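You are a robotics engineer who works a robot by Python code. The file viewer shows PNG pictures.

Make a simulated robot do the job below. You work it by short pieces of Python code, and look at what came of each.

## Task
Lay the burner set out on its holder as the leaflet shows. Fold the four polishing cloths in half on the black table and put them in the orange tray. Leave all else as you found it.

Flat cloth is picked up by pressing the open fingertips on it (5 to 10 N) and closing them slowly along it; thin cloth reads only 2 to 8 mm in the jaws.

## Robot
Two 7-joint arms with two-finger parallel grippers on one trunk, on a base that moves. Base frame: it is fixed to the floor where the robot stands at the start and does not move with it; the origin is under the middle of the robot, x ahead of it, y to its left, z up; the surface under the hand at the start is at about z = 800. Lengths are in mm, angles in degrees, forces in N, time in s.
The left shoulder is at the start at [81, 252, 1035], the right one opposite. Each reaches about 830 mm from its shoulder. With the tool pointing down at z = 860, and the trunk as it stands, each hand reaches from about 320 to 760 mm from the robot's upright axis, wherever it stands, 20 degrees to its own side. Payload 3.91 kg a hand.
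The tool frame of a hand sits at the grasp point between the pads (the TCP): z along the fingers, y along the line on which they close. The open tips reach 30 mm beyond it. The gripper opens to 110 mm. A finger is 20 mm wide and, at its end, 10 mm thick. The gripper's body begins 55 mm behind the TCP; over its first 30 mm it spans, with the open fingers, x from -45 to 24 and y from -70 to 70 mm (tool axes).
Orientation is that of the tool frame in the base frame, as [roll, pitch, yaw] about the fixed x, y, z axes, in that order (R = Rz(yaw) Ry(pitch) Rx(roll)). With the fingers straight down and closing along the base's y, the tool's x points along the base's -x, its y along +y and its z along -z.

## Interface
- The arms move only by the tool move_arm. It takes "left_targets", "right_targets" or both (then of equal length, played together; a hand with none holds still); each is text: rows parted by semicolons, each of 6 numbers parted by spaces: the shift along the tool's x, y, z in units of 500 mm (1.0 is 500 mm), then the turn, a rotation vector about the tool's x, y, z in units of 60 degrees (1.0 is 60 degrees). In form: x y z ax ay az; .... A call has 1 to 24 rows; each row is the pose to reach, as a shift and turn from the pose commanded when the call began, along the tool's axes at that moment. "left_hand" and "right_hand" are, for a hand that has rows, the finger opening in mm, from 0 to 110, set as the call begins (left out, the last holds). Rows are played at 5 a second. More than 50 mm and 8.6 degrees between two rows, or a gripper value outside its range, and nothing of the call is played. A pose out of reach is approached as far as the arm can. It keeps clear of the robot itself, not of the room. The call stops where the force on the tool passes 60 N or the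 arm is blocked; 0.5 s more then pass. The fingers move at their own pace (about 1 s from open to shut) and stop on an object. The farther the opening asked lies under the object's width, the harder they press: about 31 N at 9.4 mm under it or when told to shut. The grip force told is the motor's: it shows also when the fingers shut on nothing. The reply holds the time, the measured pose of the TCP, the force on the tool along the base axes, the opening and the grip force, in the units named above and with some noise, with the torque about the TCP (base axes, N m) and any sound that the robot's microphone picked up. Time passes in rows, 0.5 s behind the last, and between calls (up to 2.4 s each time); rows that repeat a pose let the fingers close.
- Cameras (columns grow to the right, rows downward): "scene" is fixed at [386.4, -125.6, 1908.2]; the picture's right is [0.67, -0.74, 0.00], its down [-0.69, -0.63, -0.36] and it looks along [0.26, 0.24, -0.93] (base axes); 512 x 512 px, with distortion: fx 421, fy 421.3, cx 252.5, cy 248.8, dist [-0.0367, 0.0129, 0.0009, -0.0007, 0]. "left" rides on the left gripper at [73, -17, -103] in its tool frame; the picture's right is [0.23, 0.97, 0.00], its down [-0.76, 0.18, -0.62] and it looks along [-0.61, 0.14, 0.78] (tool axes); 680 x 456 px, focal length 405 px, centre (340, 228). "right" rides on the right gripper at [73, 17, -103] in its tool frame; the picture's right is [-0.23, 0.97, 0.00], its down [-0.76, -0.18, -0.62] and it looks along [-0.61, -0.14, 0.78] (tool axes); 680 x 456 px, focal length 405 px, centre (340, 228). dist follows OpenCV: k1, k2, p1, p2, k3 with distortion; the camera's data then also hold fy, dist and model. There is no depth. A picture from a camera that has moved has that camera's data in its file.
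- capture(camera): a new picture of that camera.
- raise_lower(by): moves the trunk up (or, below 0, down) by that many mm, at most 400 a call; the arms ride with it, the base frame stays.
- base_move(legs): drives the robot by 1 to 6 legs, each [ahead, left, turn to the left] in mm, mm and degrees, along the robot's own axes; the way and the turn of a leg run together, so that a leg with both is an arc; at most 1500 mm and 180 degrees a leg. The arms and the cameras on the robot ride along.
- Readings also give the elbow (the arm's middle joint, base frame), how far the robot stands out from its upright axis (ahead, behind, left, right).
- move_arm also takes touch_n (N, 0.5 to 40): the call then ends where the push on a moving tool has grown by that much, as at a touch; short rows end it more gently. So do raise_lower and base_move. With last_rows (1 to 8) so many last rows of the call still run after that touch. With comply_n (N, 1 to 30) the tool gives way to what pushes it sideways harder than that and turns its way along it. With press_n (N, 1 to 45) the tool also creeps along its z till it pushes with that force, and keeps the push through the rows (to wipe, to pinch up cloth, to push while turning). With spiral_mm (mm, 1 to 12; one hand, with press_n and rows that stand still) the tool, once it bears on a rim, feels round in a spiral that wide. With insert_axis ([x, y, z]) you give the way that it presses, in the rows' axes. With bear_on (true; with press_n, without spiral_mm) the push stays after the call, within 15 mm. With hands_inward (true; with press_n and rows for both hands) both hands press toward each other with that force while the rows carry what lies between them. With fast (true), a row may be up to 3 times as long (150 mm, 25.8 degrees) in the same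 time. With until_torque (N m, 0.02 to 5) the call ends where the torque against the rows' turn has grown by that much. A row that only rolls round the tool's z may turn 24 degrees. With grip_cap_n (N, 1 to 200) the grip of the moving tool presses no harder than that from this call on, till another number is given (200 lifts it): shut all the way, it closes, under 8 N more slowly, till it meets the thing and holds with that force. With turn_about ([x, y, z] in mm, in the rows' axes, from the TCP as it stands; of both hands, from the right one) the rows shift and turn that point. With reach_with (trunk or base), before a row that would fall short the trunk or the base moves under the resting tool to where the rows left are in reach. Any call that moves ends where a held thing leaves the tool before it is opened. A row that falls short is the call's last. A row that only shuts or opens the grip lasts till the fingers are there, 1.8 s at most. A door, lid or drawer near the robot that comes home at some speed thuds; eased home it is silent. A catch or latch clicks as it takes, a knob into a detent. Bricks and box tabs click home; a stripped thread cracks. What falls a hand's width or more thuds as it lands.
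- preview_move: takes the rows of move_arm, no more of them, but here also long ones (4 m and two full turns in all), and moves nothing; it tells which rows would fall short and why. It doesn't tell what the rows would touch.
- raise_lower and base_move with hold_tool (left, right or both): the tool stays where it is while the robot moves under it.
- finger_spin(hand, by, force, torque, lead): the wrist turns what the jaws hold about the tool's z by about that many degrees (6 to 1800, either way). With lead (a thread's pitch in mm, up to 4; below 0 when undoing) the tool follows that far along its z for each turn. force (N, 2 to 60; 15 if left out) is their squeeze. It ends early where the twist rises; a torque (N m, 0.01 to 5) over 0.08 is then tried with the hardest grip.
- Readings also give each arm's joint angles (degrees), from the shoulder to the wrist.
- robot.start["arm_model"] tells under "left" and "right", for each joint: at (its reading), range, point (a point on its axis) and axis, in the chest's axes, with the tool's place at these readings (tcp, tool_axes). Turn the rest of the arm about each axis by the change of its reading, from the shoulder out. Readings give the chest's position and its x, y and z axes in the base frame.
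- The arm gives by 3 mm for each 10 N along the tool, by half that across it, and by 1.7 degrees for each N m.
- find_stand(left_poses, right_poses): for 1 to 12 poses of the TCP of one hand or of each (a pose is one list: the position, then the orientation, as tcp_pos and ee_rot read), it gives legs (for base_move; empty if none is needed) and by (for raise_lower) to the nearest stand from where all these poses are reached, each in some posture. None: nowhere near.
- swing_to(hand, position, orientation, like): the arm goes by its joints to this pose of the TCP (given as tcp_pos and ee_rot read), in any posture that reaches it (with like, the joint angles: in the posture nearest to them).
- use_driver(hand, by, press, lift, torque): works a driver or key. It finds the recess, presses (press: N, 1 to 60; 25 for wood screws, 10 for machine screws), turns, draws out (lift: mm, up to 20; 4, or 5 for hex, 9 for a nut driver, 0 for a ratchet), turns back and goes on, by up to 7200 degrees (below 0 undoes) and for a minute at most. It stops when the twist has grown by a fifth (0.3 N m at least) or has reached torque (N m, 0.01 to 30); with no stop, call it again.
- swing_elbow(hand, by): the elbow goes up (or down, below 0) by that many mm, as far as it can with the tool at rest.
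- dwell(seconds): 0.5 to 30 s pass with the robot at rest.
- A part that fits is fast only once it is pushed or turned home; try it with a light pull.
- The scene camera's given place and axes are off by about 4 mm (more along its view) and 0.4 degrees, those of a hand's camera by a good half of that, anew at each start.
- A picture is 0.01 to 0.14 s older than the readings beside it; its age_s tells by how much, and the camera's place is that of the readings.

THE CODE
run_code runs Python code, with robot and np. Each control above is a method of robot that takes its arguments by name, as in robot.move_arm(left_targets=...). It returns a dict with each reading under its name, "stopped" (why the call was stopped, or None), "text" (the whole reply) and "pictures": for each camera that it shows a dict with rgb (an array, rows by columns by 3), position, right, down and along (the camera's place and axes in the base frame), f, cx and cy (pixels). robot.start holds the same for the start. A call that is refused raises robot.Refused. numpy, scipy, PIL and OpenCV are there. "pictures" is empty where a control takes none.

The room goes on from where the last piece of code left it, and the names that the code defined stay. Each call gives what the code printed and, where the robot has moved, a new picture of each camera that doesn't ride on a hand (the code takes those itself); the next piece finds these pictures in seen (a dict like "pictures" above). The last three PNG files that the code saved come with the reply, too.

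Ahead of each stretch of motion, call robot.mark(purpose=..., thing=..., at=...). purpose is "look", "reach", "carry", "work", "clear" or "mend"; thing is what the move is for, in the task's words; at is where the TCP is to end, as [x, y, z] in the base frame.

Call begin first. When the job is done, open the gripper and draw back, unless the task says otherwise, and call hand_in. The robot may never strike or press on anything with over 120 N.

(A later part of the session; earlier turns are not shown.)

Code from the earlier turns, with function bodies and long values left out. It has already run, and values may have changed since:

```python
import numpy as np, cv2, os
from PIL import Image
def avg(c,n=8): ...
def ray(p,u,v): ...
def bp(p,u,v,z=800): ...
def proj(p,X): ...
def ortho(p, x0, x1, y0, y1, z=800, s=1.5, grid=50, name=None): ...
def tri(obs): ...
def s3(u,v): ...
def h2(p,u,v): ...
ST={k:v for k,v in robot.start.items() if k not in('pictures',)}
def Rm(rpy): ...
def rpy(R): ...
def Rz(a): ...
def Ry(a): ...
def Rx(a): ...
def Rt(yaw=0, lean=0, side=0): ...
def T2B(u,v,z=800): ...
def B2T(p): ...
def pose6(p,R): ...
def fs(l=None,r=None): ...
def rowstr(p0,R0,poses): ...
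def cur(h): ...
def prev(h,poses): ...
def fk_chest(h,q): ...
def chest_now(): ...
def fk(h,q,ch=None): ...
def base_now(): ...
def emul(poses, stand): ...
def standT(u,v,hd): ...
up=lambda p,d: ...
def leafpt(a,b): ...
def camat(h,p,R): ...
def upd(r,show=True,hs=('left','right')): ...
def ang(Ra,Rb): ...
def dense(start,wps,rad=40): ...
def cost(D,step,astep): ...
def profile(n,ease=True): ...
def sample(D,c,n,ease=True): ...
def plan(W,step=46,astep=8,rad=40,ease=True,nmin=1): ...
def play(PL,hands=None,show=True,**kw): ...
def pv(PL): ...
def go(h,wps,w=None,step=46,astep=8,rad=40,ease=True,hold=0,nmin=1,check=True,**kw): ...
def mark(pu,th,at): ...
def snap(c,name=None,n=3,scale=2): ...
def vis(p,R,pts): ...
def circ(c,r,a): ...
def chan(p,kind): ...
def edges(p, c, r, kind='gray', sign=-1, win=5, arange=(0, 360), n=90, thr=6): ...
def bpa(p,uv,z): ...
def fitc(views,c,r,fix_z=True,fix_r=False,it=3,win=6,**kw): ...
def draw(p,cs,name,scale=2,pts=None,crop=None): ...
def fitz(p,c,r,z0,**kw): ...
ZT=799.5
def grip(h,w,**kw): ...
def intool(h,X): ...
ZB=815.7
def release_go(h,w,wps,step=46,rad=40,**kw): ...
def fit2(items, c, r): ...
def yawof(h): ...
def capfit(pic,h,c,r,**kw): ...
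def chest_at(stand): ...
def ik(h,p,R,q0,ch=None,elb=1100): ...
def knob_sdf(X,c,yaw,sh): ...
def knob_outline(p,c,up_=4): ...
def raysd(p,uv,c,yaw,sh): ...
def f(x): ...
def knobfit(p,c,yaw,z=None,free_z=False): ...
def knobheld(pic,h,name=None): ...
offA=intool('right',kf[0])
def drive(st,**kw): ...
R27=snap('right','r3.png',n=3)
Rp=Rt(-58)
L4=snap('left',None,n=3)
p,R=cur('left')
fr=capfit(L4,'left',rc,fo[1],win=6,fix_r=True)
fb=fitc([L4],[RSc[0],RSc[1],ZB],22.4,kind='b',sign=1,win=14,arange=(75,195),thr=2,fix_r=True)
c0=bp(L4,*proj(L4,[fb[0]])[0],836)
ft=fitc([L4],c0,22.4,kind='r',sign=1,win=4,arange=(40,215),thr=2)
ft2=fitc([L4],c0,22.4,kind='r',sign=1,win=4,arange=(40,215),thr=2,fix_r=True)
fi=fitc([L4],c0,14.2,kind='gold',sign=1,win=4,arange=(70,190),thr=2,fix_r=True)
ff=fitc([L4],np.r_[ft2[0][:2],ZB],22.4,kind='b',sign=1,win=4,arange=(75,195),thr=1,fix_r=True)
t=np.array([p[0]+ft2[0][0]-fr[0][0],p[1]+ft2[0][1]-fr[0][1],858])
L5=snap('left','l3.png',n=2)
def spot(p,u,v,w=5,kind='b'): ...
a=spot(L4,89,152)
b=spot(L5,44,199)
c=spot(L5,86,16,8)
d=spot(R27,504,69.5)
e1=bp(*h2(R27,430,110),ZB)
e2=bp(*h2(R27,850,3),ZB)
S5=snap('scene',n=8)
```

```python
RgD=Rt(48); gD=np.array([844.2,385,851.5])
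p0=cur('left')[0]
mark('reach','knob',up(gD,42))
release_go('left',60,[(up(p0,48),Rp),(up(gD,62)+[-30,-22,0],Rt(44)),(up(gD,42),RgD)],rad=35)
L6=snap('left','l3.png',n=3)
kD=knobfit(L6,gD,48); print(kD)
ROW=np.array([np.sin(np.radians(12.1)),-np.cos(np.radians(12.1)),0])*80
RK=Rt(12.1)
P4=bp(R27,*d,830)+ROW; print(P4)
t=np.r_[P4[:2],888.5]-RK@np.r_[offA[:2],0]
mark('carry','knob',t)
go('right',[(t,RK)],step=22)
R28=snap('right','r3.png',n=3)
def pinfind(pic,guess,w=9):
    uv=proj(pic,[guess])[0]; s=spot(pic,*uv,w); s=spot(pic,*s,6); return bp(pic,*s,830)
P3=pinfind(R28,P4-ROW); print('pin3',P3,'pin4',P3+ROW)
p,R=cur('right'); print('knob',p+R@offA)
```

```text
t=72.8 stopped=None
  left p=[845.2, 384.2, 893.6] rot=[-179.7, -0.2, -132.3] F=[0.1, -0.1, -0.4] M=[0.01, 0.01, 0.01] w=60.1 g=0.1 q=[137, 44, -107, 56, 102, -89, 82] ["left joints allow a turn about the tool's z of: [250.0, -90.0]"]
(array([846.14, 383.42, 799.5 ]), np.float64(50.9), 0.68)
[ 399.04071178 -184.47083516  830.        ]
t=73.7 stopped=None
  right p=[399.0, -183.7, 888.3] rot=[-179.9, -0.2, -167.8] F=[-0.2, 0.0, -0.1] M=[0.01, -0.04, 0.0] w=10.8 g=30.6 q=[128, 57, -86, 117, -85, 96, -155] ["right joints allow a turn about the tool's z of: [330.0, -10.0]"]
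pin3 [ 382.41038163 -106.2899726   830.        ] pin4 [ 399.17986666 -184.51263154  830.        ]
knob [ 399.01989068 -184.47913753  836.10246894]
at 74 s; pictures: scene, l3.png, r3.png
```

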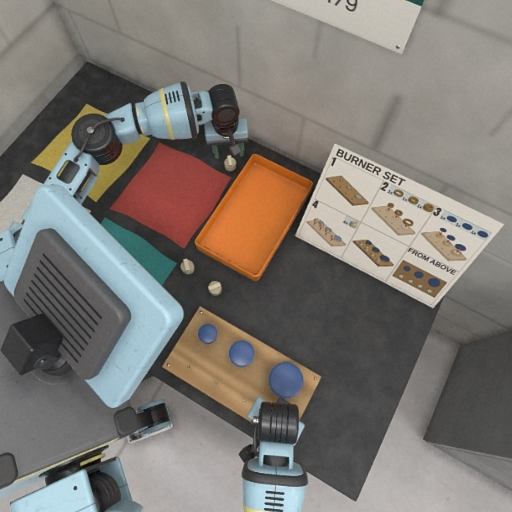

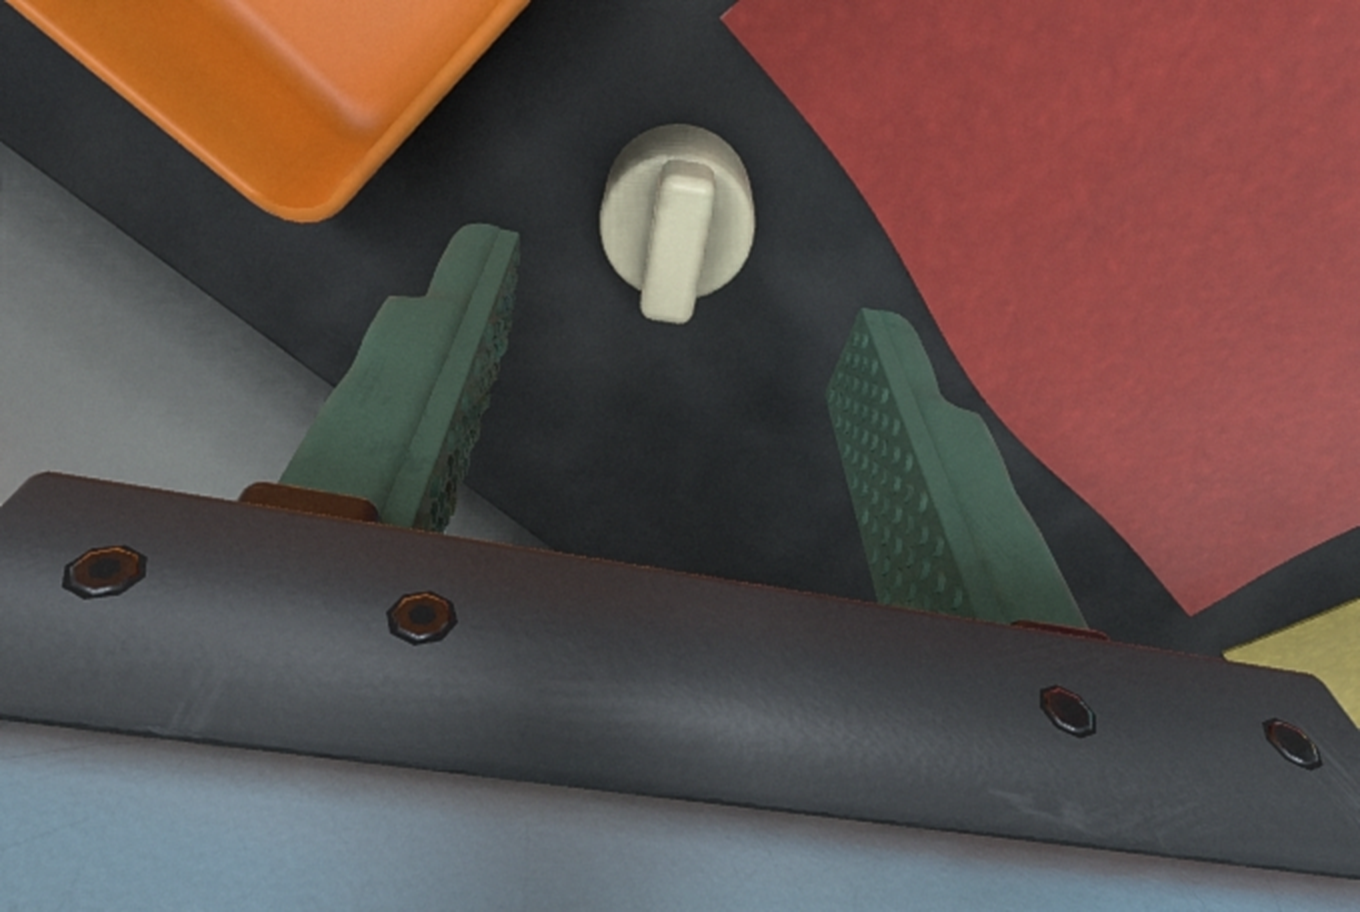

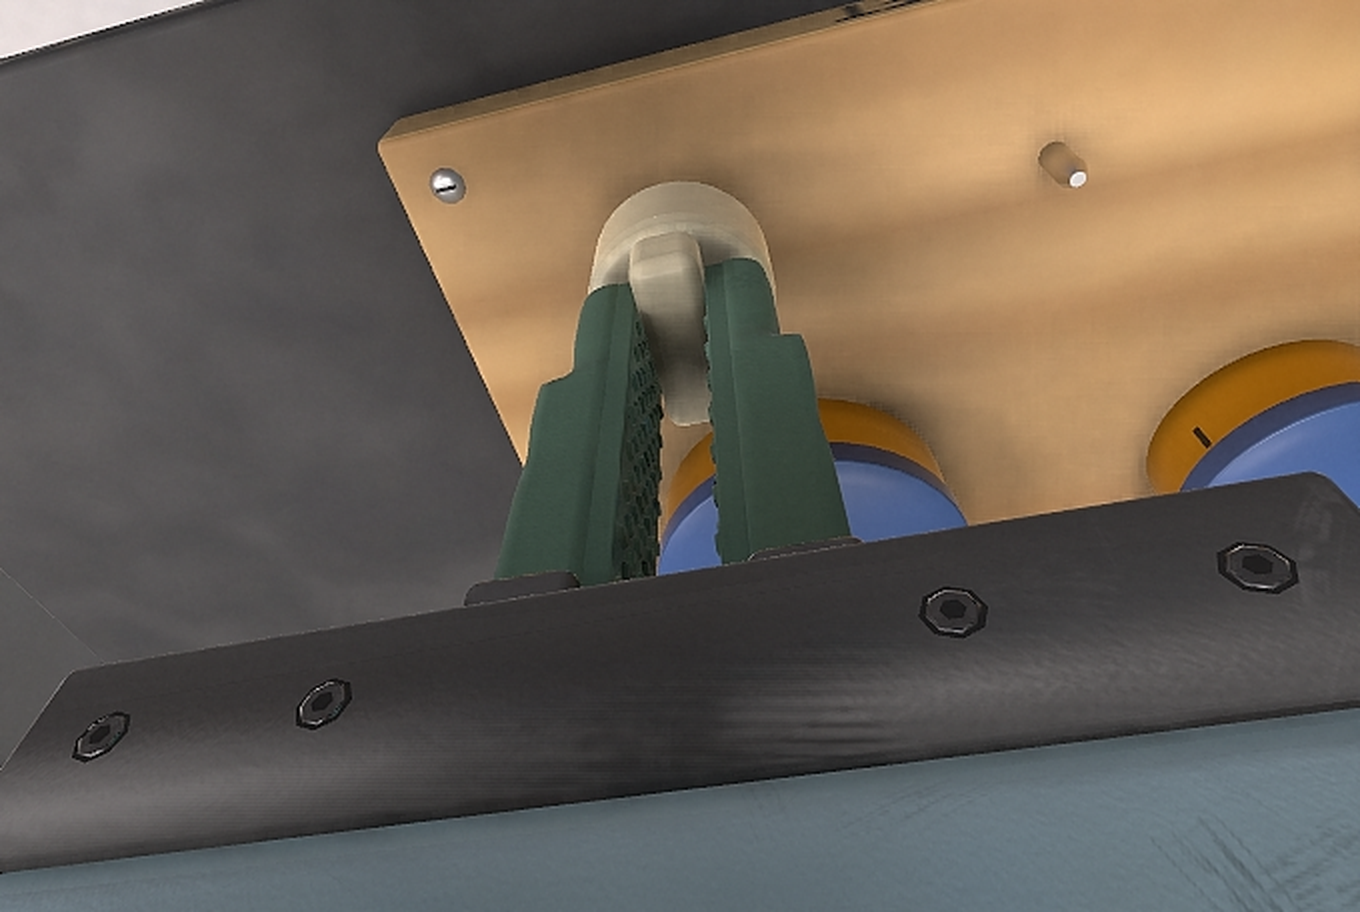

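```python
p,R=cur('right'); t=np.r_[p[:2]+(P3+ROW-(p+R@offA))[:2],864]
mark('carry','knob',up(t,4))
go('right',[(t,R)],step=4,touch_n=8,ease=False)
R29=snap('right','r3.png',n=2)
```

```text
t=75.8 stopped=stopped in row 7 (right hand): the force on the tool changed by as much as was asked; the commanded pose now lies on the row's line, as far along as the tool got
  right p=[399.3, -183.6, 870.1] rot=[179.9, 0.4, -167.7] F=[1.4, 1.1, 0.6] M=[0.06, -0.1, 0.0] w=10.8 g=30.9 q=[125, 58, -87, 118, -87, 93, -156] ["right joints allow a turn about the tool's z of: [320.0, -10.0]", "stopped in row 7 (right hand): the force on the tool changed by as much as was asked; the commanded pose now lies on the row's line, as far along as the tool got"]
at 76 s; pictures: scene, r3.png
```

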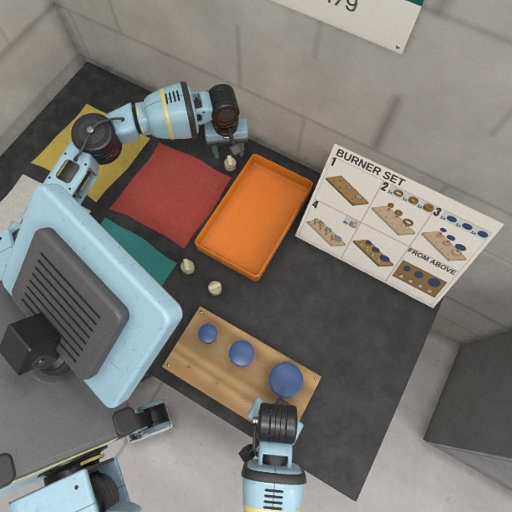

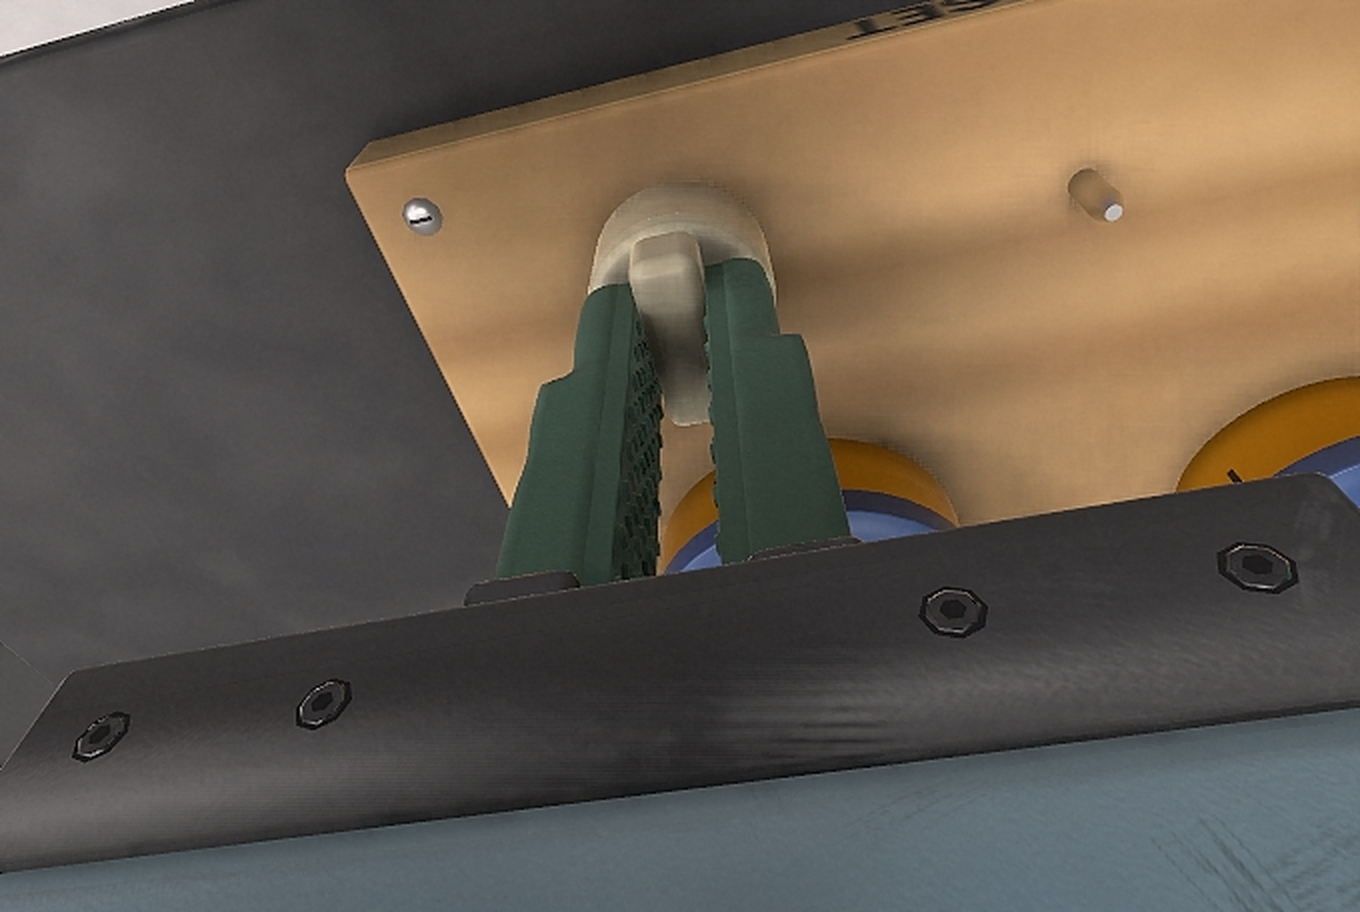

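```python
mark('work','knob',up(cur('right')[0],-2))
r=upd(robot.move_arm(right_targets='; '.join(['0 0 0 0 0 0']*4),press_n=25),True,('right',))
R30=snap('right','r3.png',n=2)
for pic in (R28,R29,R30):
    print(spot(pic,*proj(pic,[P3])[0],8),pinfind(pic,P3),pic['position'])
```

```text
t=76.8 stopped=None
  right p=[399.9, -183.4, 869.3] rot=[-179.8, 0.5, -167.7] F=[-0.2, 0.9, 24.0] M=[-0.01, 0.18, 0.0] w=10.8 g=30.8 q=[125, 58, -87, 118, -88, 93, -156] ["right joints allow a turn about the tool's z of: [320.0, -10.0]"]
(np.float64(538.5080995653892), np.float64(89.08940565558503)) [ 382.41038163 -106.2899726   830.        ] [ 324.2 -183.8  990.7]
(np.float64(556.3710754368518), np.float64(105.80110811194773)) [ 382.71838508 -106.47024972  830.        ] [ 323.6 -184.2  971.7]
(np.float64(558.2076466710613), np.float64(104.92089650626237)) [ 382.44747381 -106.49320634  830.        ] [ 323.8 -183.6  970.7]
at 77 s; pictures: scene, r3.png
```

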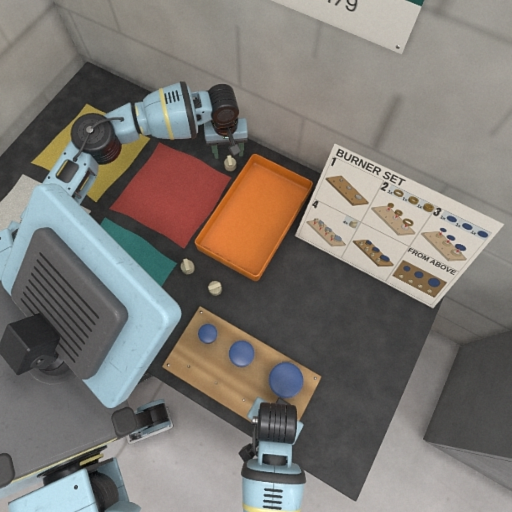

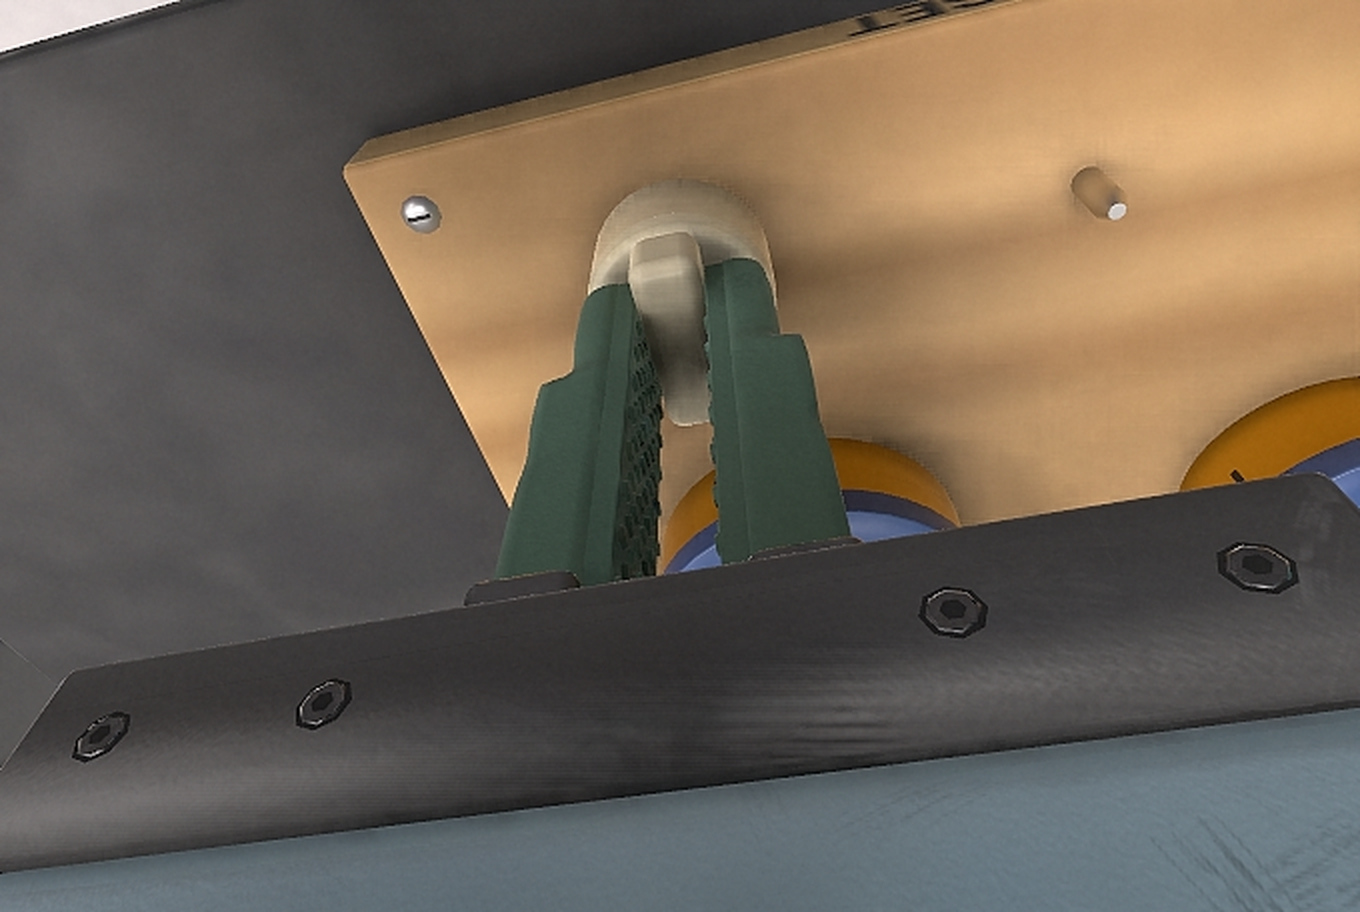

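```python
obs=[(pic,*spot(pic,*proj(pic,[P3])[0],8)) for pic in (R27,R28,R29,R30)]
print('pin top',tri(obs))
print('corner',tri([h2(R27,429,112),h2(R28,378,146),h2(R29,345,173),h2(R30,342,170)]))
print('screw',tri([h2(R27,485,149),h2(R28,446,188),h2(R29,421,219),h2(R30,419,217)]))
for z in (815,816,817,818):
    print(z,fitc([R30],np.r_[P3[:2],z],3,kind='gray',sign=1,win=3,arange=(150,290),thr=1,fix_r=True))
print(ST['right_force'])
Image.fromarray(R30['rgb'][70:170,280:410]).resize((1300,1000),Image.LANCZOS).save('c.png')
```

```text
pin top (array([ 382.5, -106.3,  829.8]), [0.2, 0.1, 0.3, 0.1])
corner (array([ 376.7, -247.7,  820.5]), [0.4, 0.3, 0.2, 0.1])
screw (array([ 385.3, -234.9,  821.7]), [0.2, 0.1, 0.1, 0.0])
815 (array([ 382.81, -106.03,  815.  ]), 3, 90, 0.0)
816 (array([ 382.44, -106.51,  816.  ]), 3, 90, 0.01)
817 (array([ 382.08, -107.  ,  817.  ]), 3, 90, 0.01)
818 (array([ 381.73, -107.48,  818.  ]), 3, 90, 0.0)
[-0.2, 0.9, 24.0]
at 77 s; pictures: c.png
```

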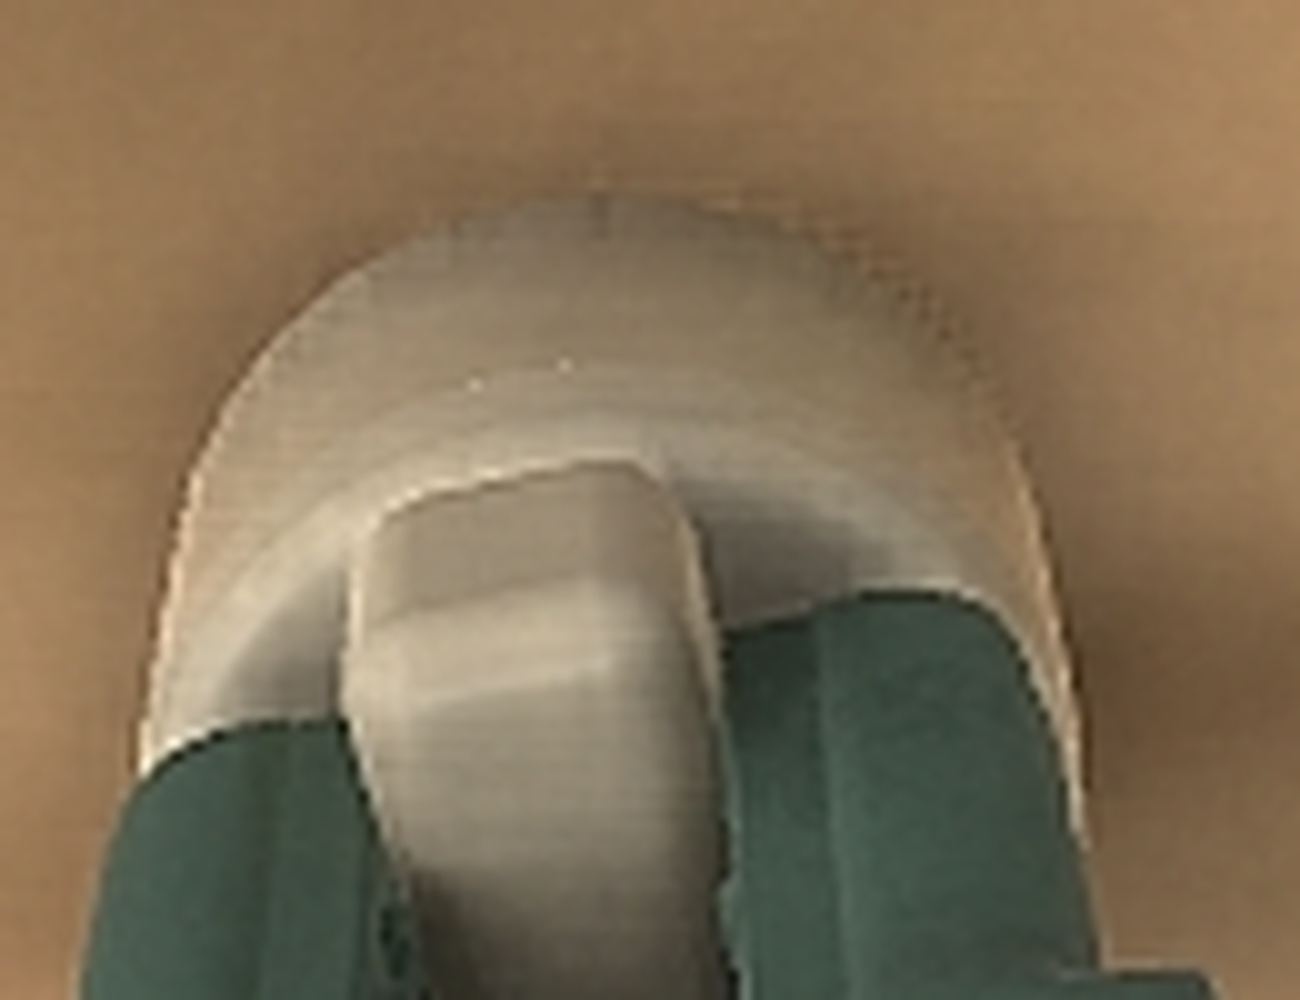

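```python
Rg=Rt(-24); g=np.array([542.3,143.8,851.5])
p0,R0_=cur('right')
mark('reach','knob',up(g,38))
release_go('right',32,[(up(p0,45),RK),(up(g,60)+[-12,-28,0],Rg),(up(g,38),Rg)],rad=25)
R31=snap('right','r3.png',n=3)
kB=knobfit(R31,g,-24); print(kB)
```

```text
t=80.6 stopped=None
  right p=[543.1, 143.5, 877.5] rot=[-179.9, -0.5, 155.9] F=[-0.3, -0.2, 0.1] M=[0.04, -0.05, 0.01] w=31.9 g=0.0 q=[128, -2, -89, 84, -86, 91, -94] ["right joints allow a turn about the tool's z of: [270.0, -70.0]"]
(array([540.3 , 145.37, 799.5 ]), np.float64(-26.6), 0.69)
at 81 s; pictures: scene, r3.png
```

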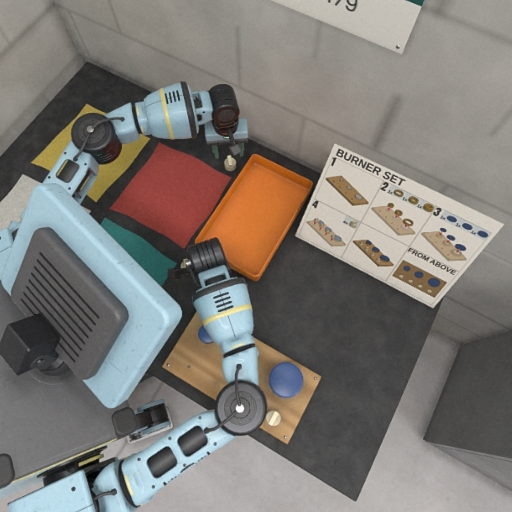

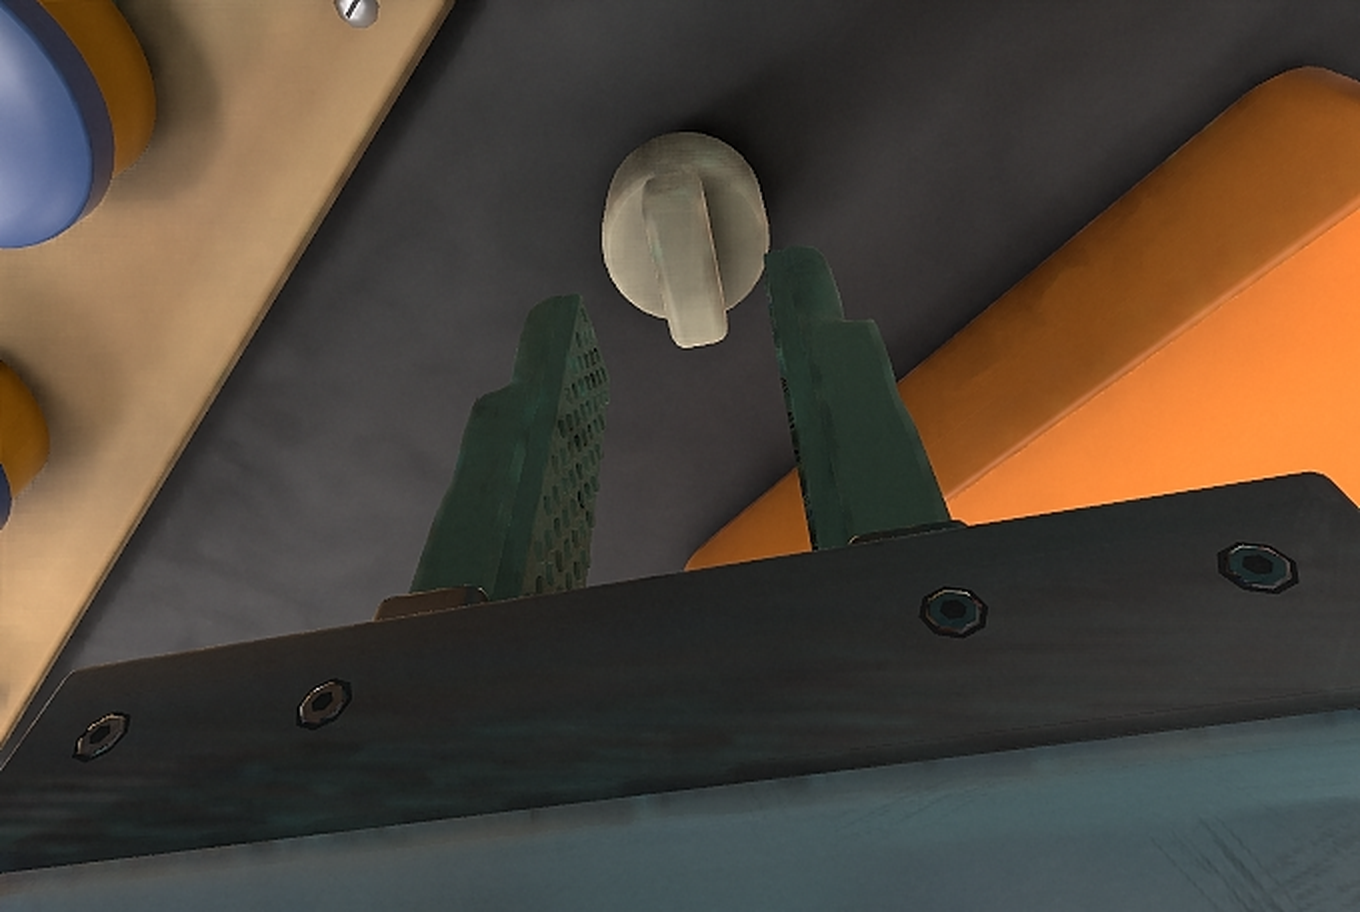

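```python
def foot(pic,h,c,win=8):
    y=yawof(h); a=y+(12 if h=='left' else -12)
    return fitc([pic],[c[0],c[1],ZT],18,kind='gray',sign=-1,win=win,arange=(a+180-65,a+180+65),thr=1.5,fix_r=True)
fB=foot(R31,'right',kB[0]); print(fB)
Rg=Rt(-25.5); g=np.r_[fB[0][:2],851.5]+Rg@[0,0.7,0]
mark('reach','knob',g)
go('right',[(g,Rg)],step=18)
R32=snap('right',None,n=1); fB=foot(R32,'right',fB[0]); o=intool('right',fB[0]); print(fB,o)
assert np.linalg.norm(o[:2])<3
grip('right',0)
R33=snap('right',None,n=3); kf=foot(R33,'right',fB[0]); offB=intool('right',kf[0]); print(kf,offB)
draw(R33,[(kf[0],18),(up(kf[0],20),18)],'d.png',scale=5,crop=(260,70,430,230))
assert 9<ST['right_width']<13
P3=np.array([382.4,-106.3,830])
t=np.r_[P3[:2],889]-RK@np.r_[offB[:2],0]
mark('carry','knob',t)
go('right',[(up(cur('right')[0],72)+[-3,-5,0],Rg),(up(t,36)+[8,12,0],RK),(t,RK)],rad=30)
R34=snap('right','r3.png',n=3)
P2=pinfind(R34,P3-ROW); p,R=cur('right'); print('pin3',P2+ROW,'knob',p+R@offB)
```

```text
(array([540.71, 144.4 , 799.5 ]), 18, 90, 0.01)
t=81.4 stopped=None
  right p=[540.9, 144.3, 851.4] rot=[-179.7, 0.0, 154.5] F=[-0.1, -0.1, 0.2] M=[0.02, -0.04, 0.01] w=31.9 g=0.0 q=[126, -2, -91, 85, -88, 89, -92] ["right joints allow a turn about the tool's z of: [260.0, -80.0]"]
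(array([540.57, 144.46, 799.5 ]), 18, 90, 0.04) [ 0.36673492  0.27409147 51.89927629]
t=81.9 stopped=None
  right p=[540.8, 144.4, 851.3] rot=[-179.7, 0.0, 154.5] F=[-0.2, -0.1, 0.3] M=[0.02, -0.04, 0.01] w=10.8 g=31.1 q=[126, -2, -91, 85, -88, 89, -92] ["right joints allow a turn about the tool's z of: [260.0, -80.0]"]
(array([540.39, 143.68, 799.5 ]), 18, 90, 0.0) [ 0.06009198 -0.5551367  51.80361679]
t=84.4 stopped=None
  right p=[382.1, -106.0, 887.3] rot=[179.9, 0.1, -168.0] F=[-0.1, 0.0, 0.0] M=[0.01, -0.02, 0.0] w=10.8 g=31.3 q=[125, 51, -82, 127, -84, 96, -139] ["right joints allow a turn about the tool's z of: [310.0, -30.0]"]
pin3 [ 382.24169079 -106.65050433  830.        ] knob [ 382.22628238 -106.44826154  835.49546724]
at 84 s; pictures: scene, d.png, r3.png
```

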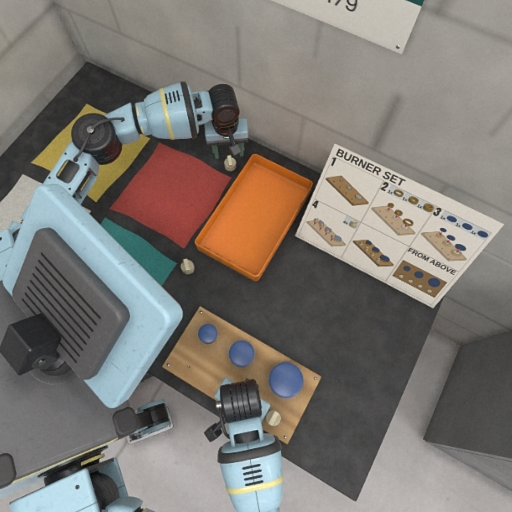

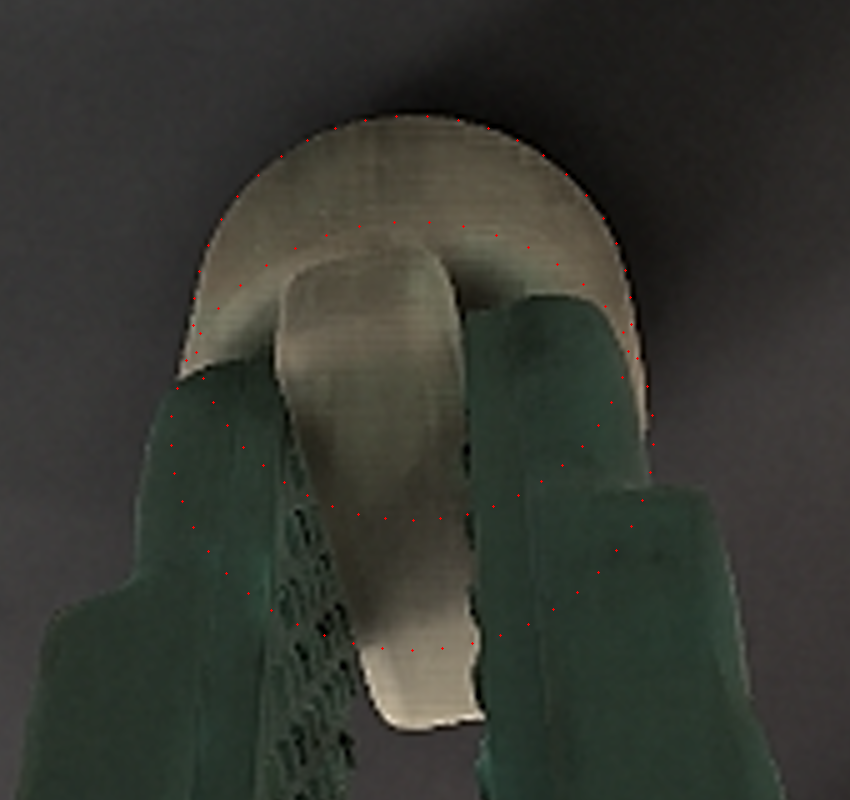

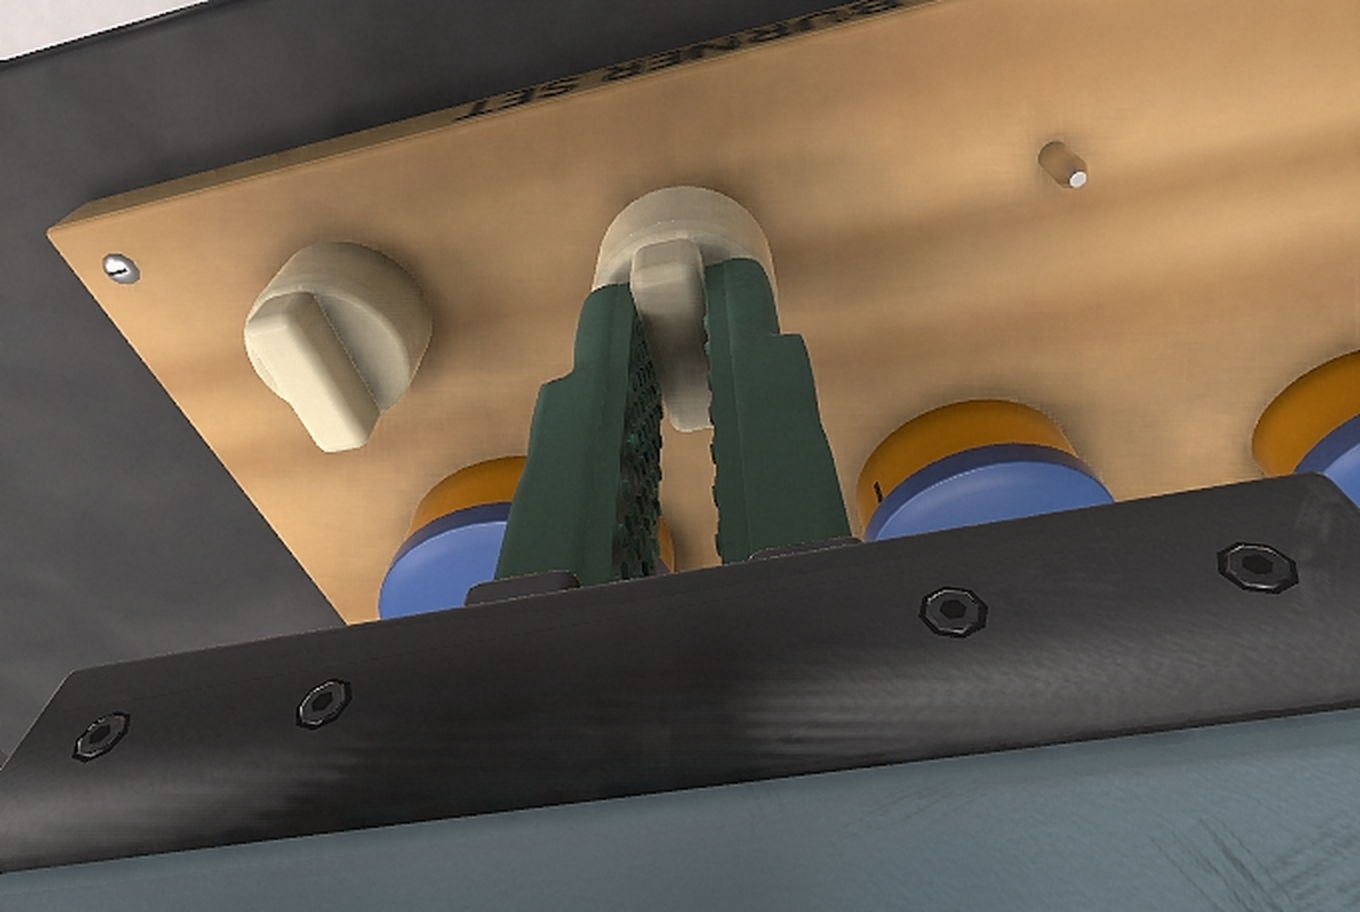

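```python
def seat(h,pin,off,n=12):
    p,R=cur(h); t=np.r_[p[:2]+(pin-(p+R@off))[:2],861]
    mark('carry','knob',up(t,8))
    go(h,[(t,R)],step=4,touch_n=n,ease=False)
    p,R=cur(h); print('foot z',(p+R@off).round(1))
seat('right',P2+ROW,offB)
R35=snap('right','r3.png',n=2)
print('knob A foot',[fitc([R34],[399,-184.5,z],18,kind='b',sign=-1,win=4,arange=(100,200),thr=1,fix_r=True) for z in (816,818)])
for yw in(58.5,50,45): print(yw,prev('right',[(np.array([440,50,930.]),Rt(30)),(np.array([532,241,890.]),Rt(yw)),(np.array([532,241,851.]),Rt(yw)),(np.array([365,-28,920.]),RK),(np.array([365,-28,868.]),RK)])[:230])
```

```text
t=86.4 stopped=stopped in row 7 (right hand): the force on the tool changed by as much as was asked; the commanded pose now lies on the row's line, as far along as the tool got
  right p=[381.8, -106.0, 869.1] rot=[179.9, 0.1, -168.1] F=[0.1, -0.4, 1.2] M=[-0.01, -0.03, 0.01] w=10.8 g=31.4 q=[124, 51, -85, 127, -87, 94, -139] ["right joints allow a turn about the tool's z of: [310.0, -30.0]", "stopped in row 7 (right hand): the force on the tool changed by as much as was asked; the commanded pose now lies on the row's line, as far along as the tool got"]
foot z [ 381.9 -106.4  817.3]
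knob A foot [(array([ 399.92, -187.15,  816.  ]), 18, 90, 0.27), (array([ 399.06, -186.37,  818.  ]), 18, 90, 0.28)]
58.5 right hand would fall short: row 2, 3 (row 2: the arm would meet the robot's body; short by 19.0 mm and 2.0 degrees; another posture of the arm reaches the last pose; with reach_with the robot looks for a place from which the rows
50 right hand would fall short: row 2, 3 (row 2: the arm would meet the robot's body; short by 19.0 mm and 2.0 degrees; another posture of the arm reaches the last pose; with reach_with the robot looks for a place from which the rows
45 right hand would fall short: row 2, 3 (row 2: the arm would meet the robot's body; short by 19.0 mm and 1.0 degrees; another posture of the arm reaches the last pose; with reach_with the robot looks for a place from which the rows
at 86 s; pictures: scene, r3.png
```

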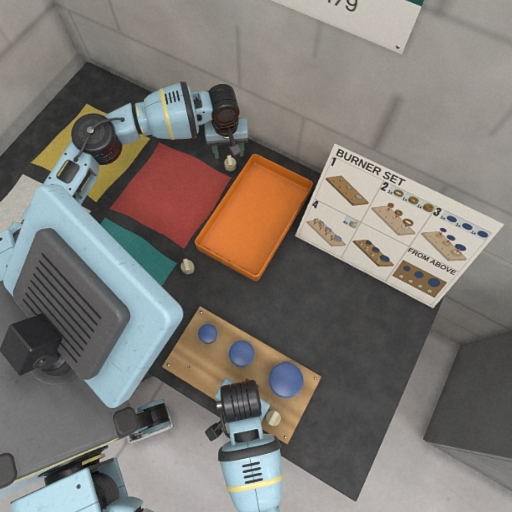

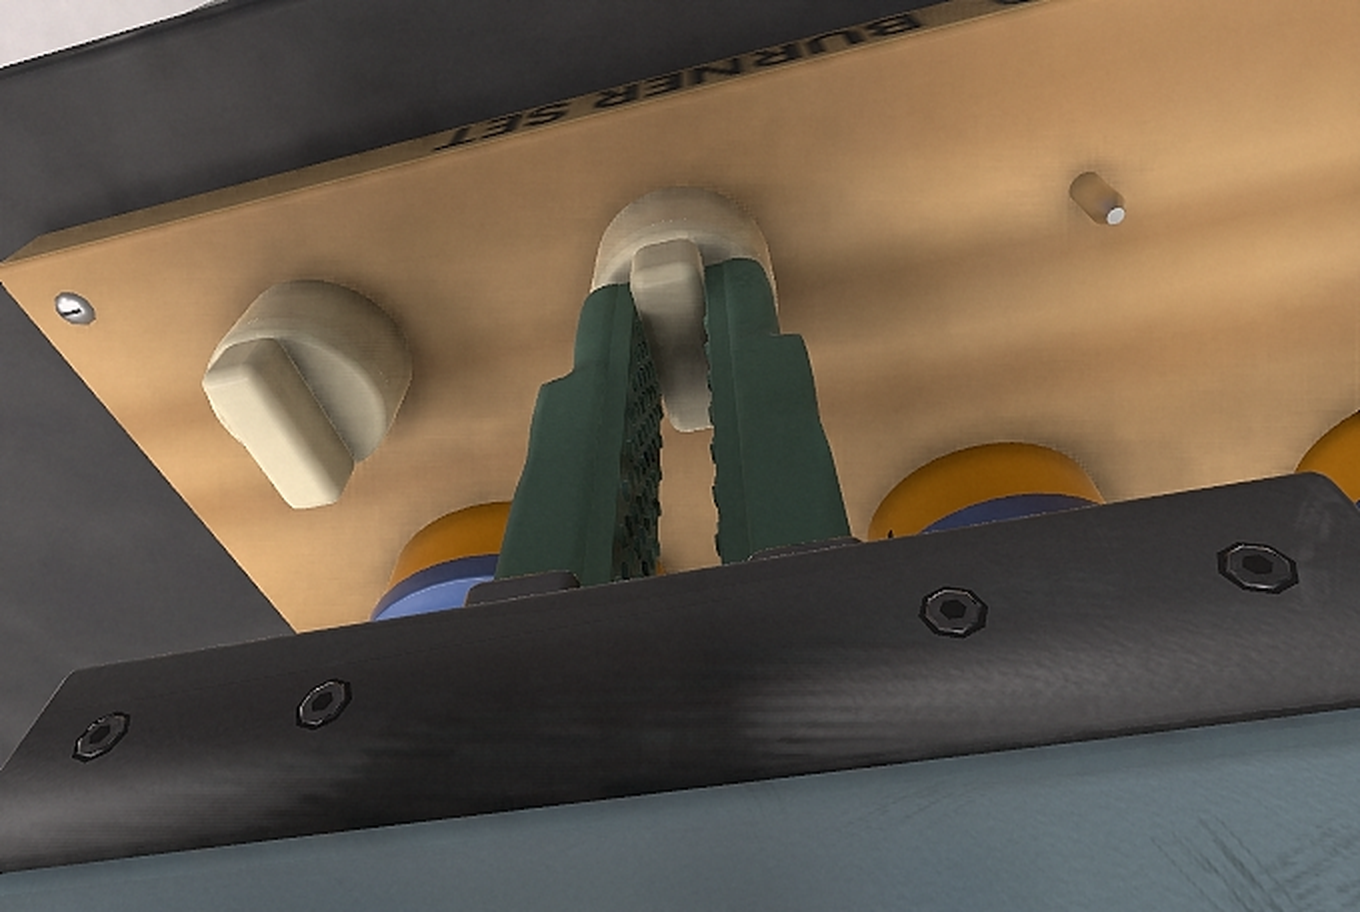

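```python
p0=cur('right')[0]; t=np.array([390,-250,945.])
mark('clear','knob',t)
release_go('right',40,[(up(p0,50),RK),(t,Rt(-20))],rad=25)
fD=foot(snap('left',n=2),'left',kD[0]); print(fD)
RgD=Rt(50); g=np.r_[fD[0][:2],851.0]+RgD@[0,0.8,0]
mark('reach','knob',g)
go('left',[(up(g,20),RgD),(g,RgD)],w=30,step=18,rad=6)
L7=snap('left',None,n=1); fD=foot(L7,'left',fD[0]); o=intool('left',fD[0]); print(fD,o)
assert np.linalg.norm(o[:2])<3
grip('left',0)
L8=snap('left',None,n=3); kf=foot(L8,'left',fD[0]); offD=intool('left',kf[0]); print(kf,offD)
draw(L8,[(kf[0],18),(up(kf[0],20),18)],'d.png',scale=5,crop=(250,70,420,230))
```

```text
t=88.9 stopped=None
  right p=[389.8, -250.0, 944.2] rot=[-179.9, 0.0, 159.9] F=[-0.2, 0.0, 0.2] M=[0.01, -0.05, 0.0] w=40.0 g=0.1 q=[131, 62, -81, 110, -82, 103, -135] ["right joints allow a turn about the tool's z of: [310.0, -30.0]"]
(array([845.96, 382.69, 799.5 ]), 18, 90, 0.08)
t=90.1 stopped=None
  left p=[845.6, 383.0, 850.1] rot=[179.8, 0.0, -130.0] F=[-0.2, 0.1, 0.1] M=[-0.02, -0.02, 0.0] w=30.1 g=0.0 q=[133, 44, -107, 56, 101, -85, 84] ["left joints allow a turn about the tool's z of: [250.0, -90.0]"]
(array([845.73, 382.43, 799.5 ]), 18, 90, 0.07) [ 0.35308294 -0.64259884 50.59806517]
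t=90.9 stopped=None
  left p=[845.6, 383.1, 851.6] rot=[179.8, 0.0, -130.0] F=[-0.3, 0.7, 1.0] M=[-0.06, -0.01, 0.0] w=10.8 g=31.7 q=[133, 44, -106, 56, 101, -85, 84] ["left joints allow a turn about the tool's z of: [250.0, -90.0]"]
(array([845.53, 382.56, 799.5 ]), 18, 90, 0.08) [ 0.45865913 -0.47534335 52.09865814]
at 91 s; pictures: scene, d.png
```

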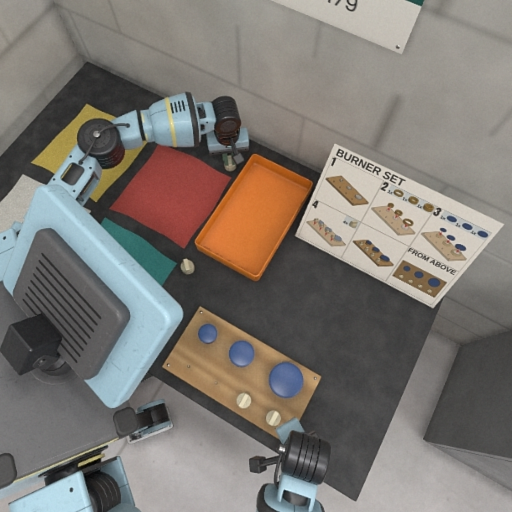

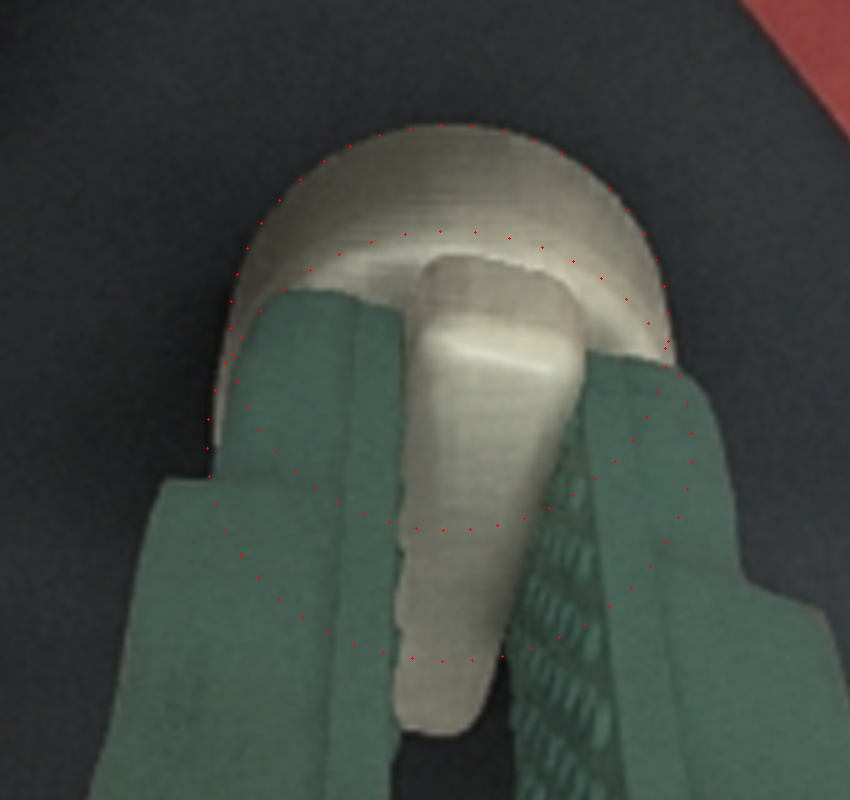

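```python
assert 9<ST['left_width']<13
P2L=np.array([363.1,-21.1,830])
t=np.r_[P2L[:2],889]-RK@np.r_[offD[:2],0]
mark('carry','knob',t)
go('left',[(up(cur('left')[0],78)+[-8,0,0],RgD),(up(t,40)+[12,10,0],RK),(t,RK)],rad=32)
L9=snap('left','l3.png',n=3)
P1=pinfind(L9,P2L-ROW); p,R=cur('left'); print('pin1',P1,'pin2',P1+ROW,'knob',p+R@offD)
```

```text
t=94.7 stopped=None
  left p=[363.3, -21.1, 886.9] rot=[179.9, 0.2, -167.9] F=[-0.5, 0.3, -0.4] M=[-0.04, -0.06, 0.0] w=10.8 g=31.1 q=[142, -9, -98, 95, 107, -79, 136] ["left joints allow a turn about the tool's z of: [310.0, -30.0]"]
pin1 [346.10441382  53.45243759 830.        ] pin2 [362.87389885 -24.77022135 830.        ] knob [363.10993421 -21.53389441 834.79930796]
at 95 s; pictures: scene, l3.png
```

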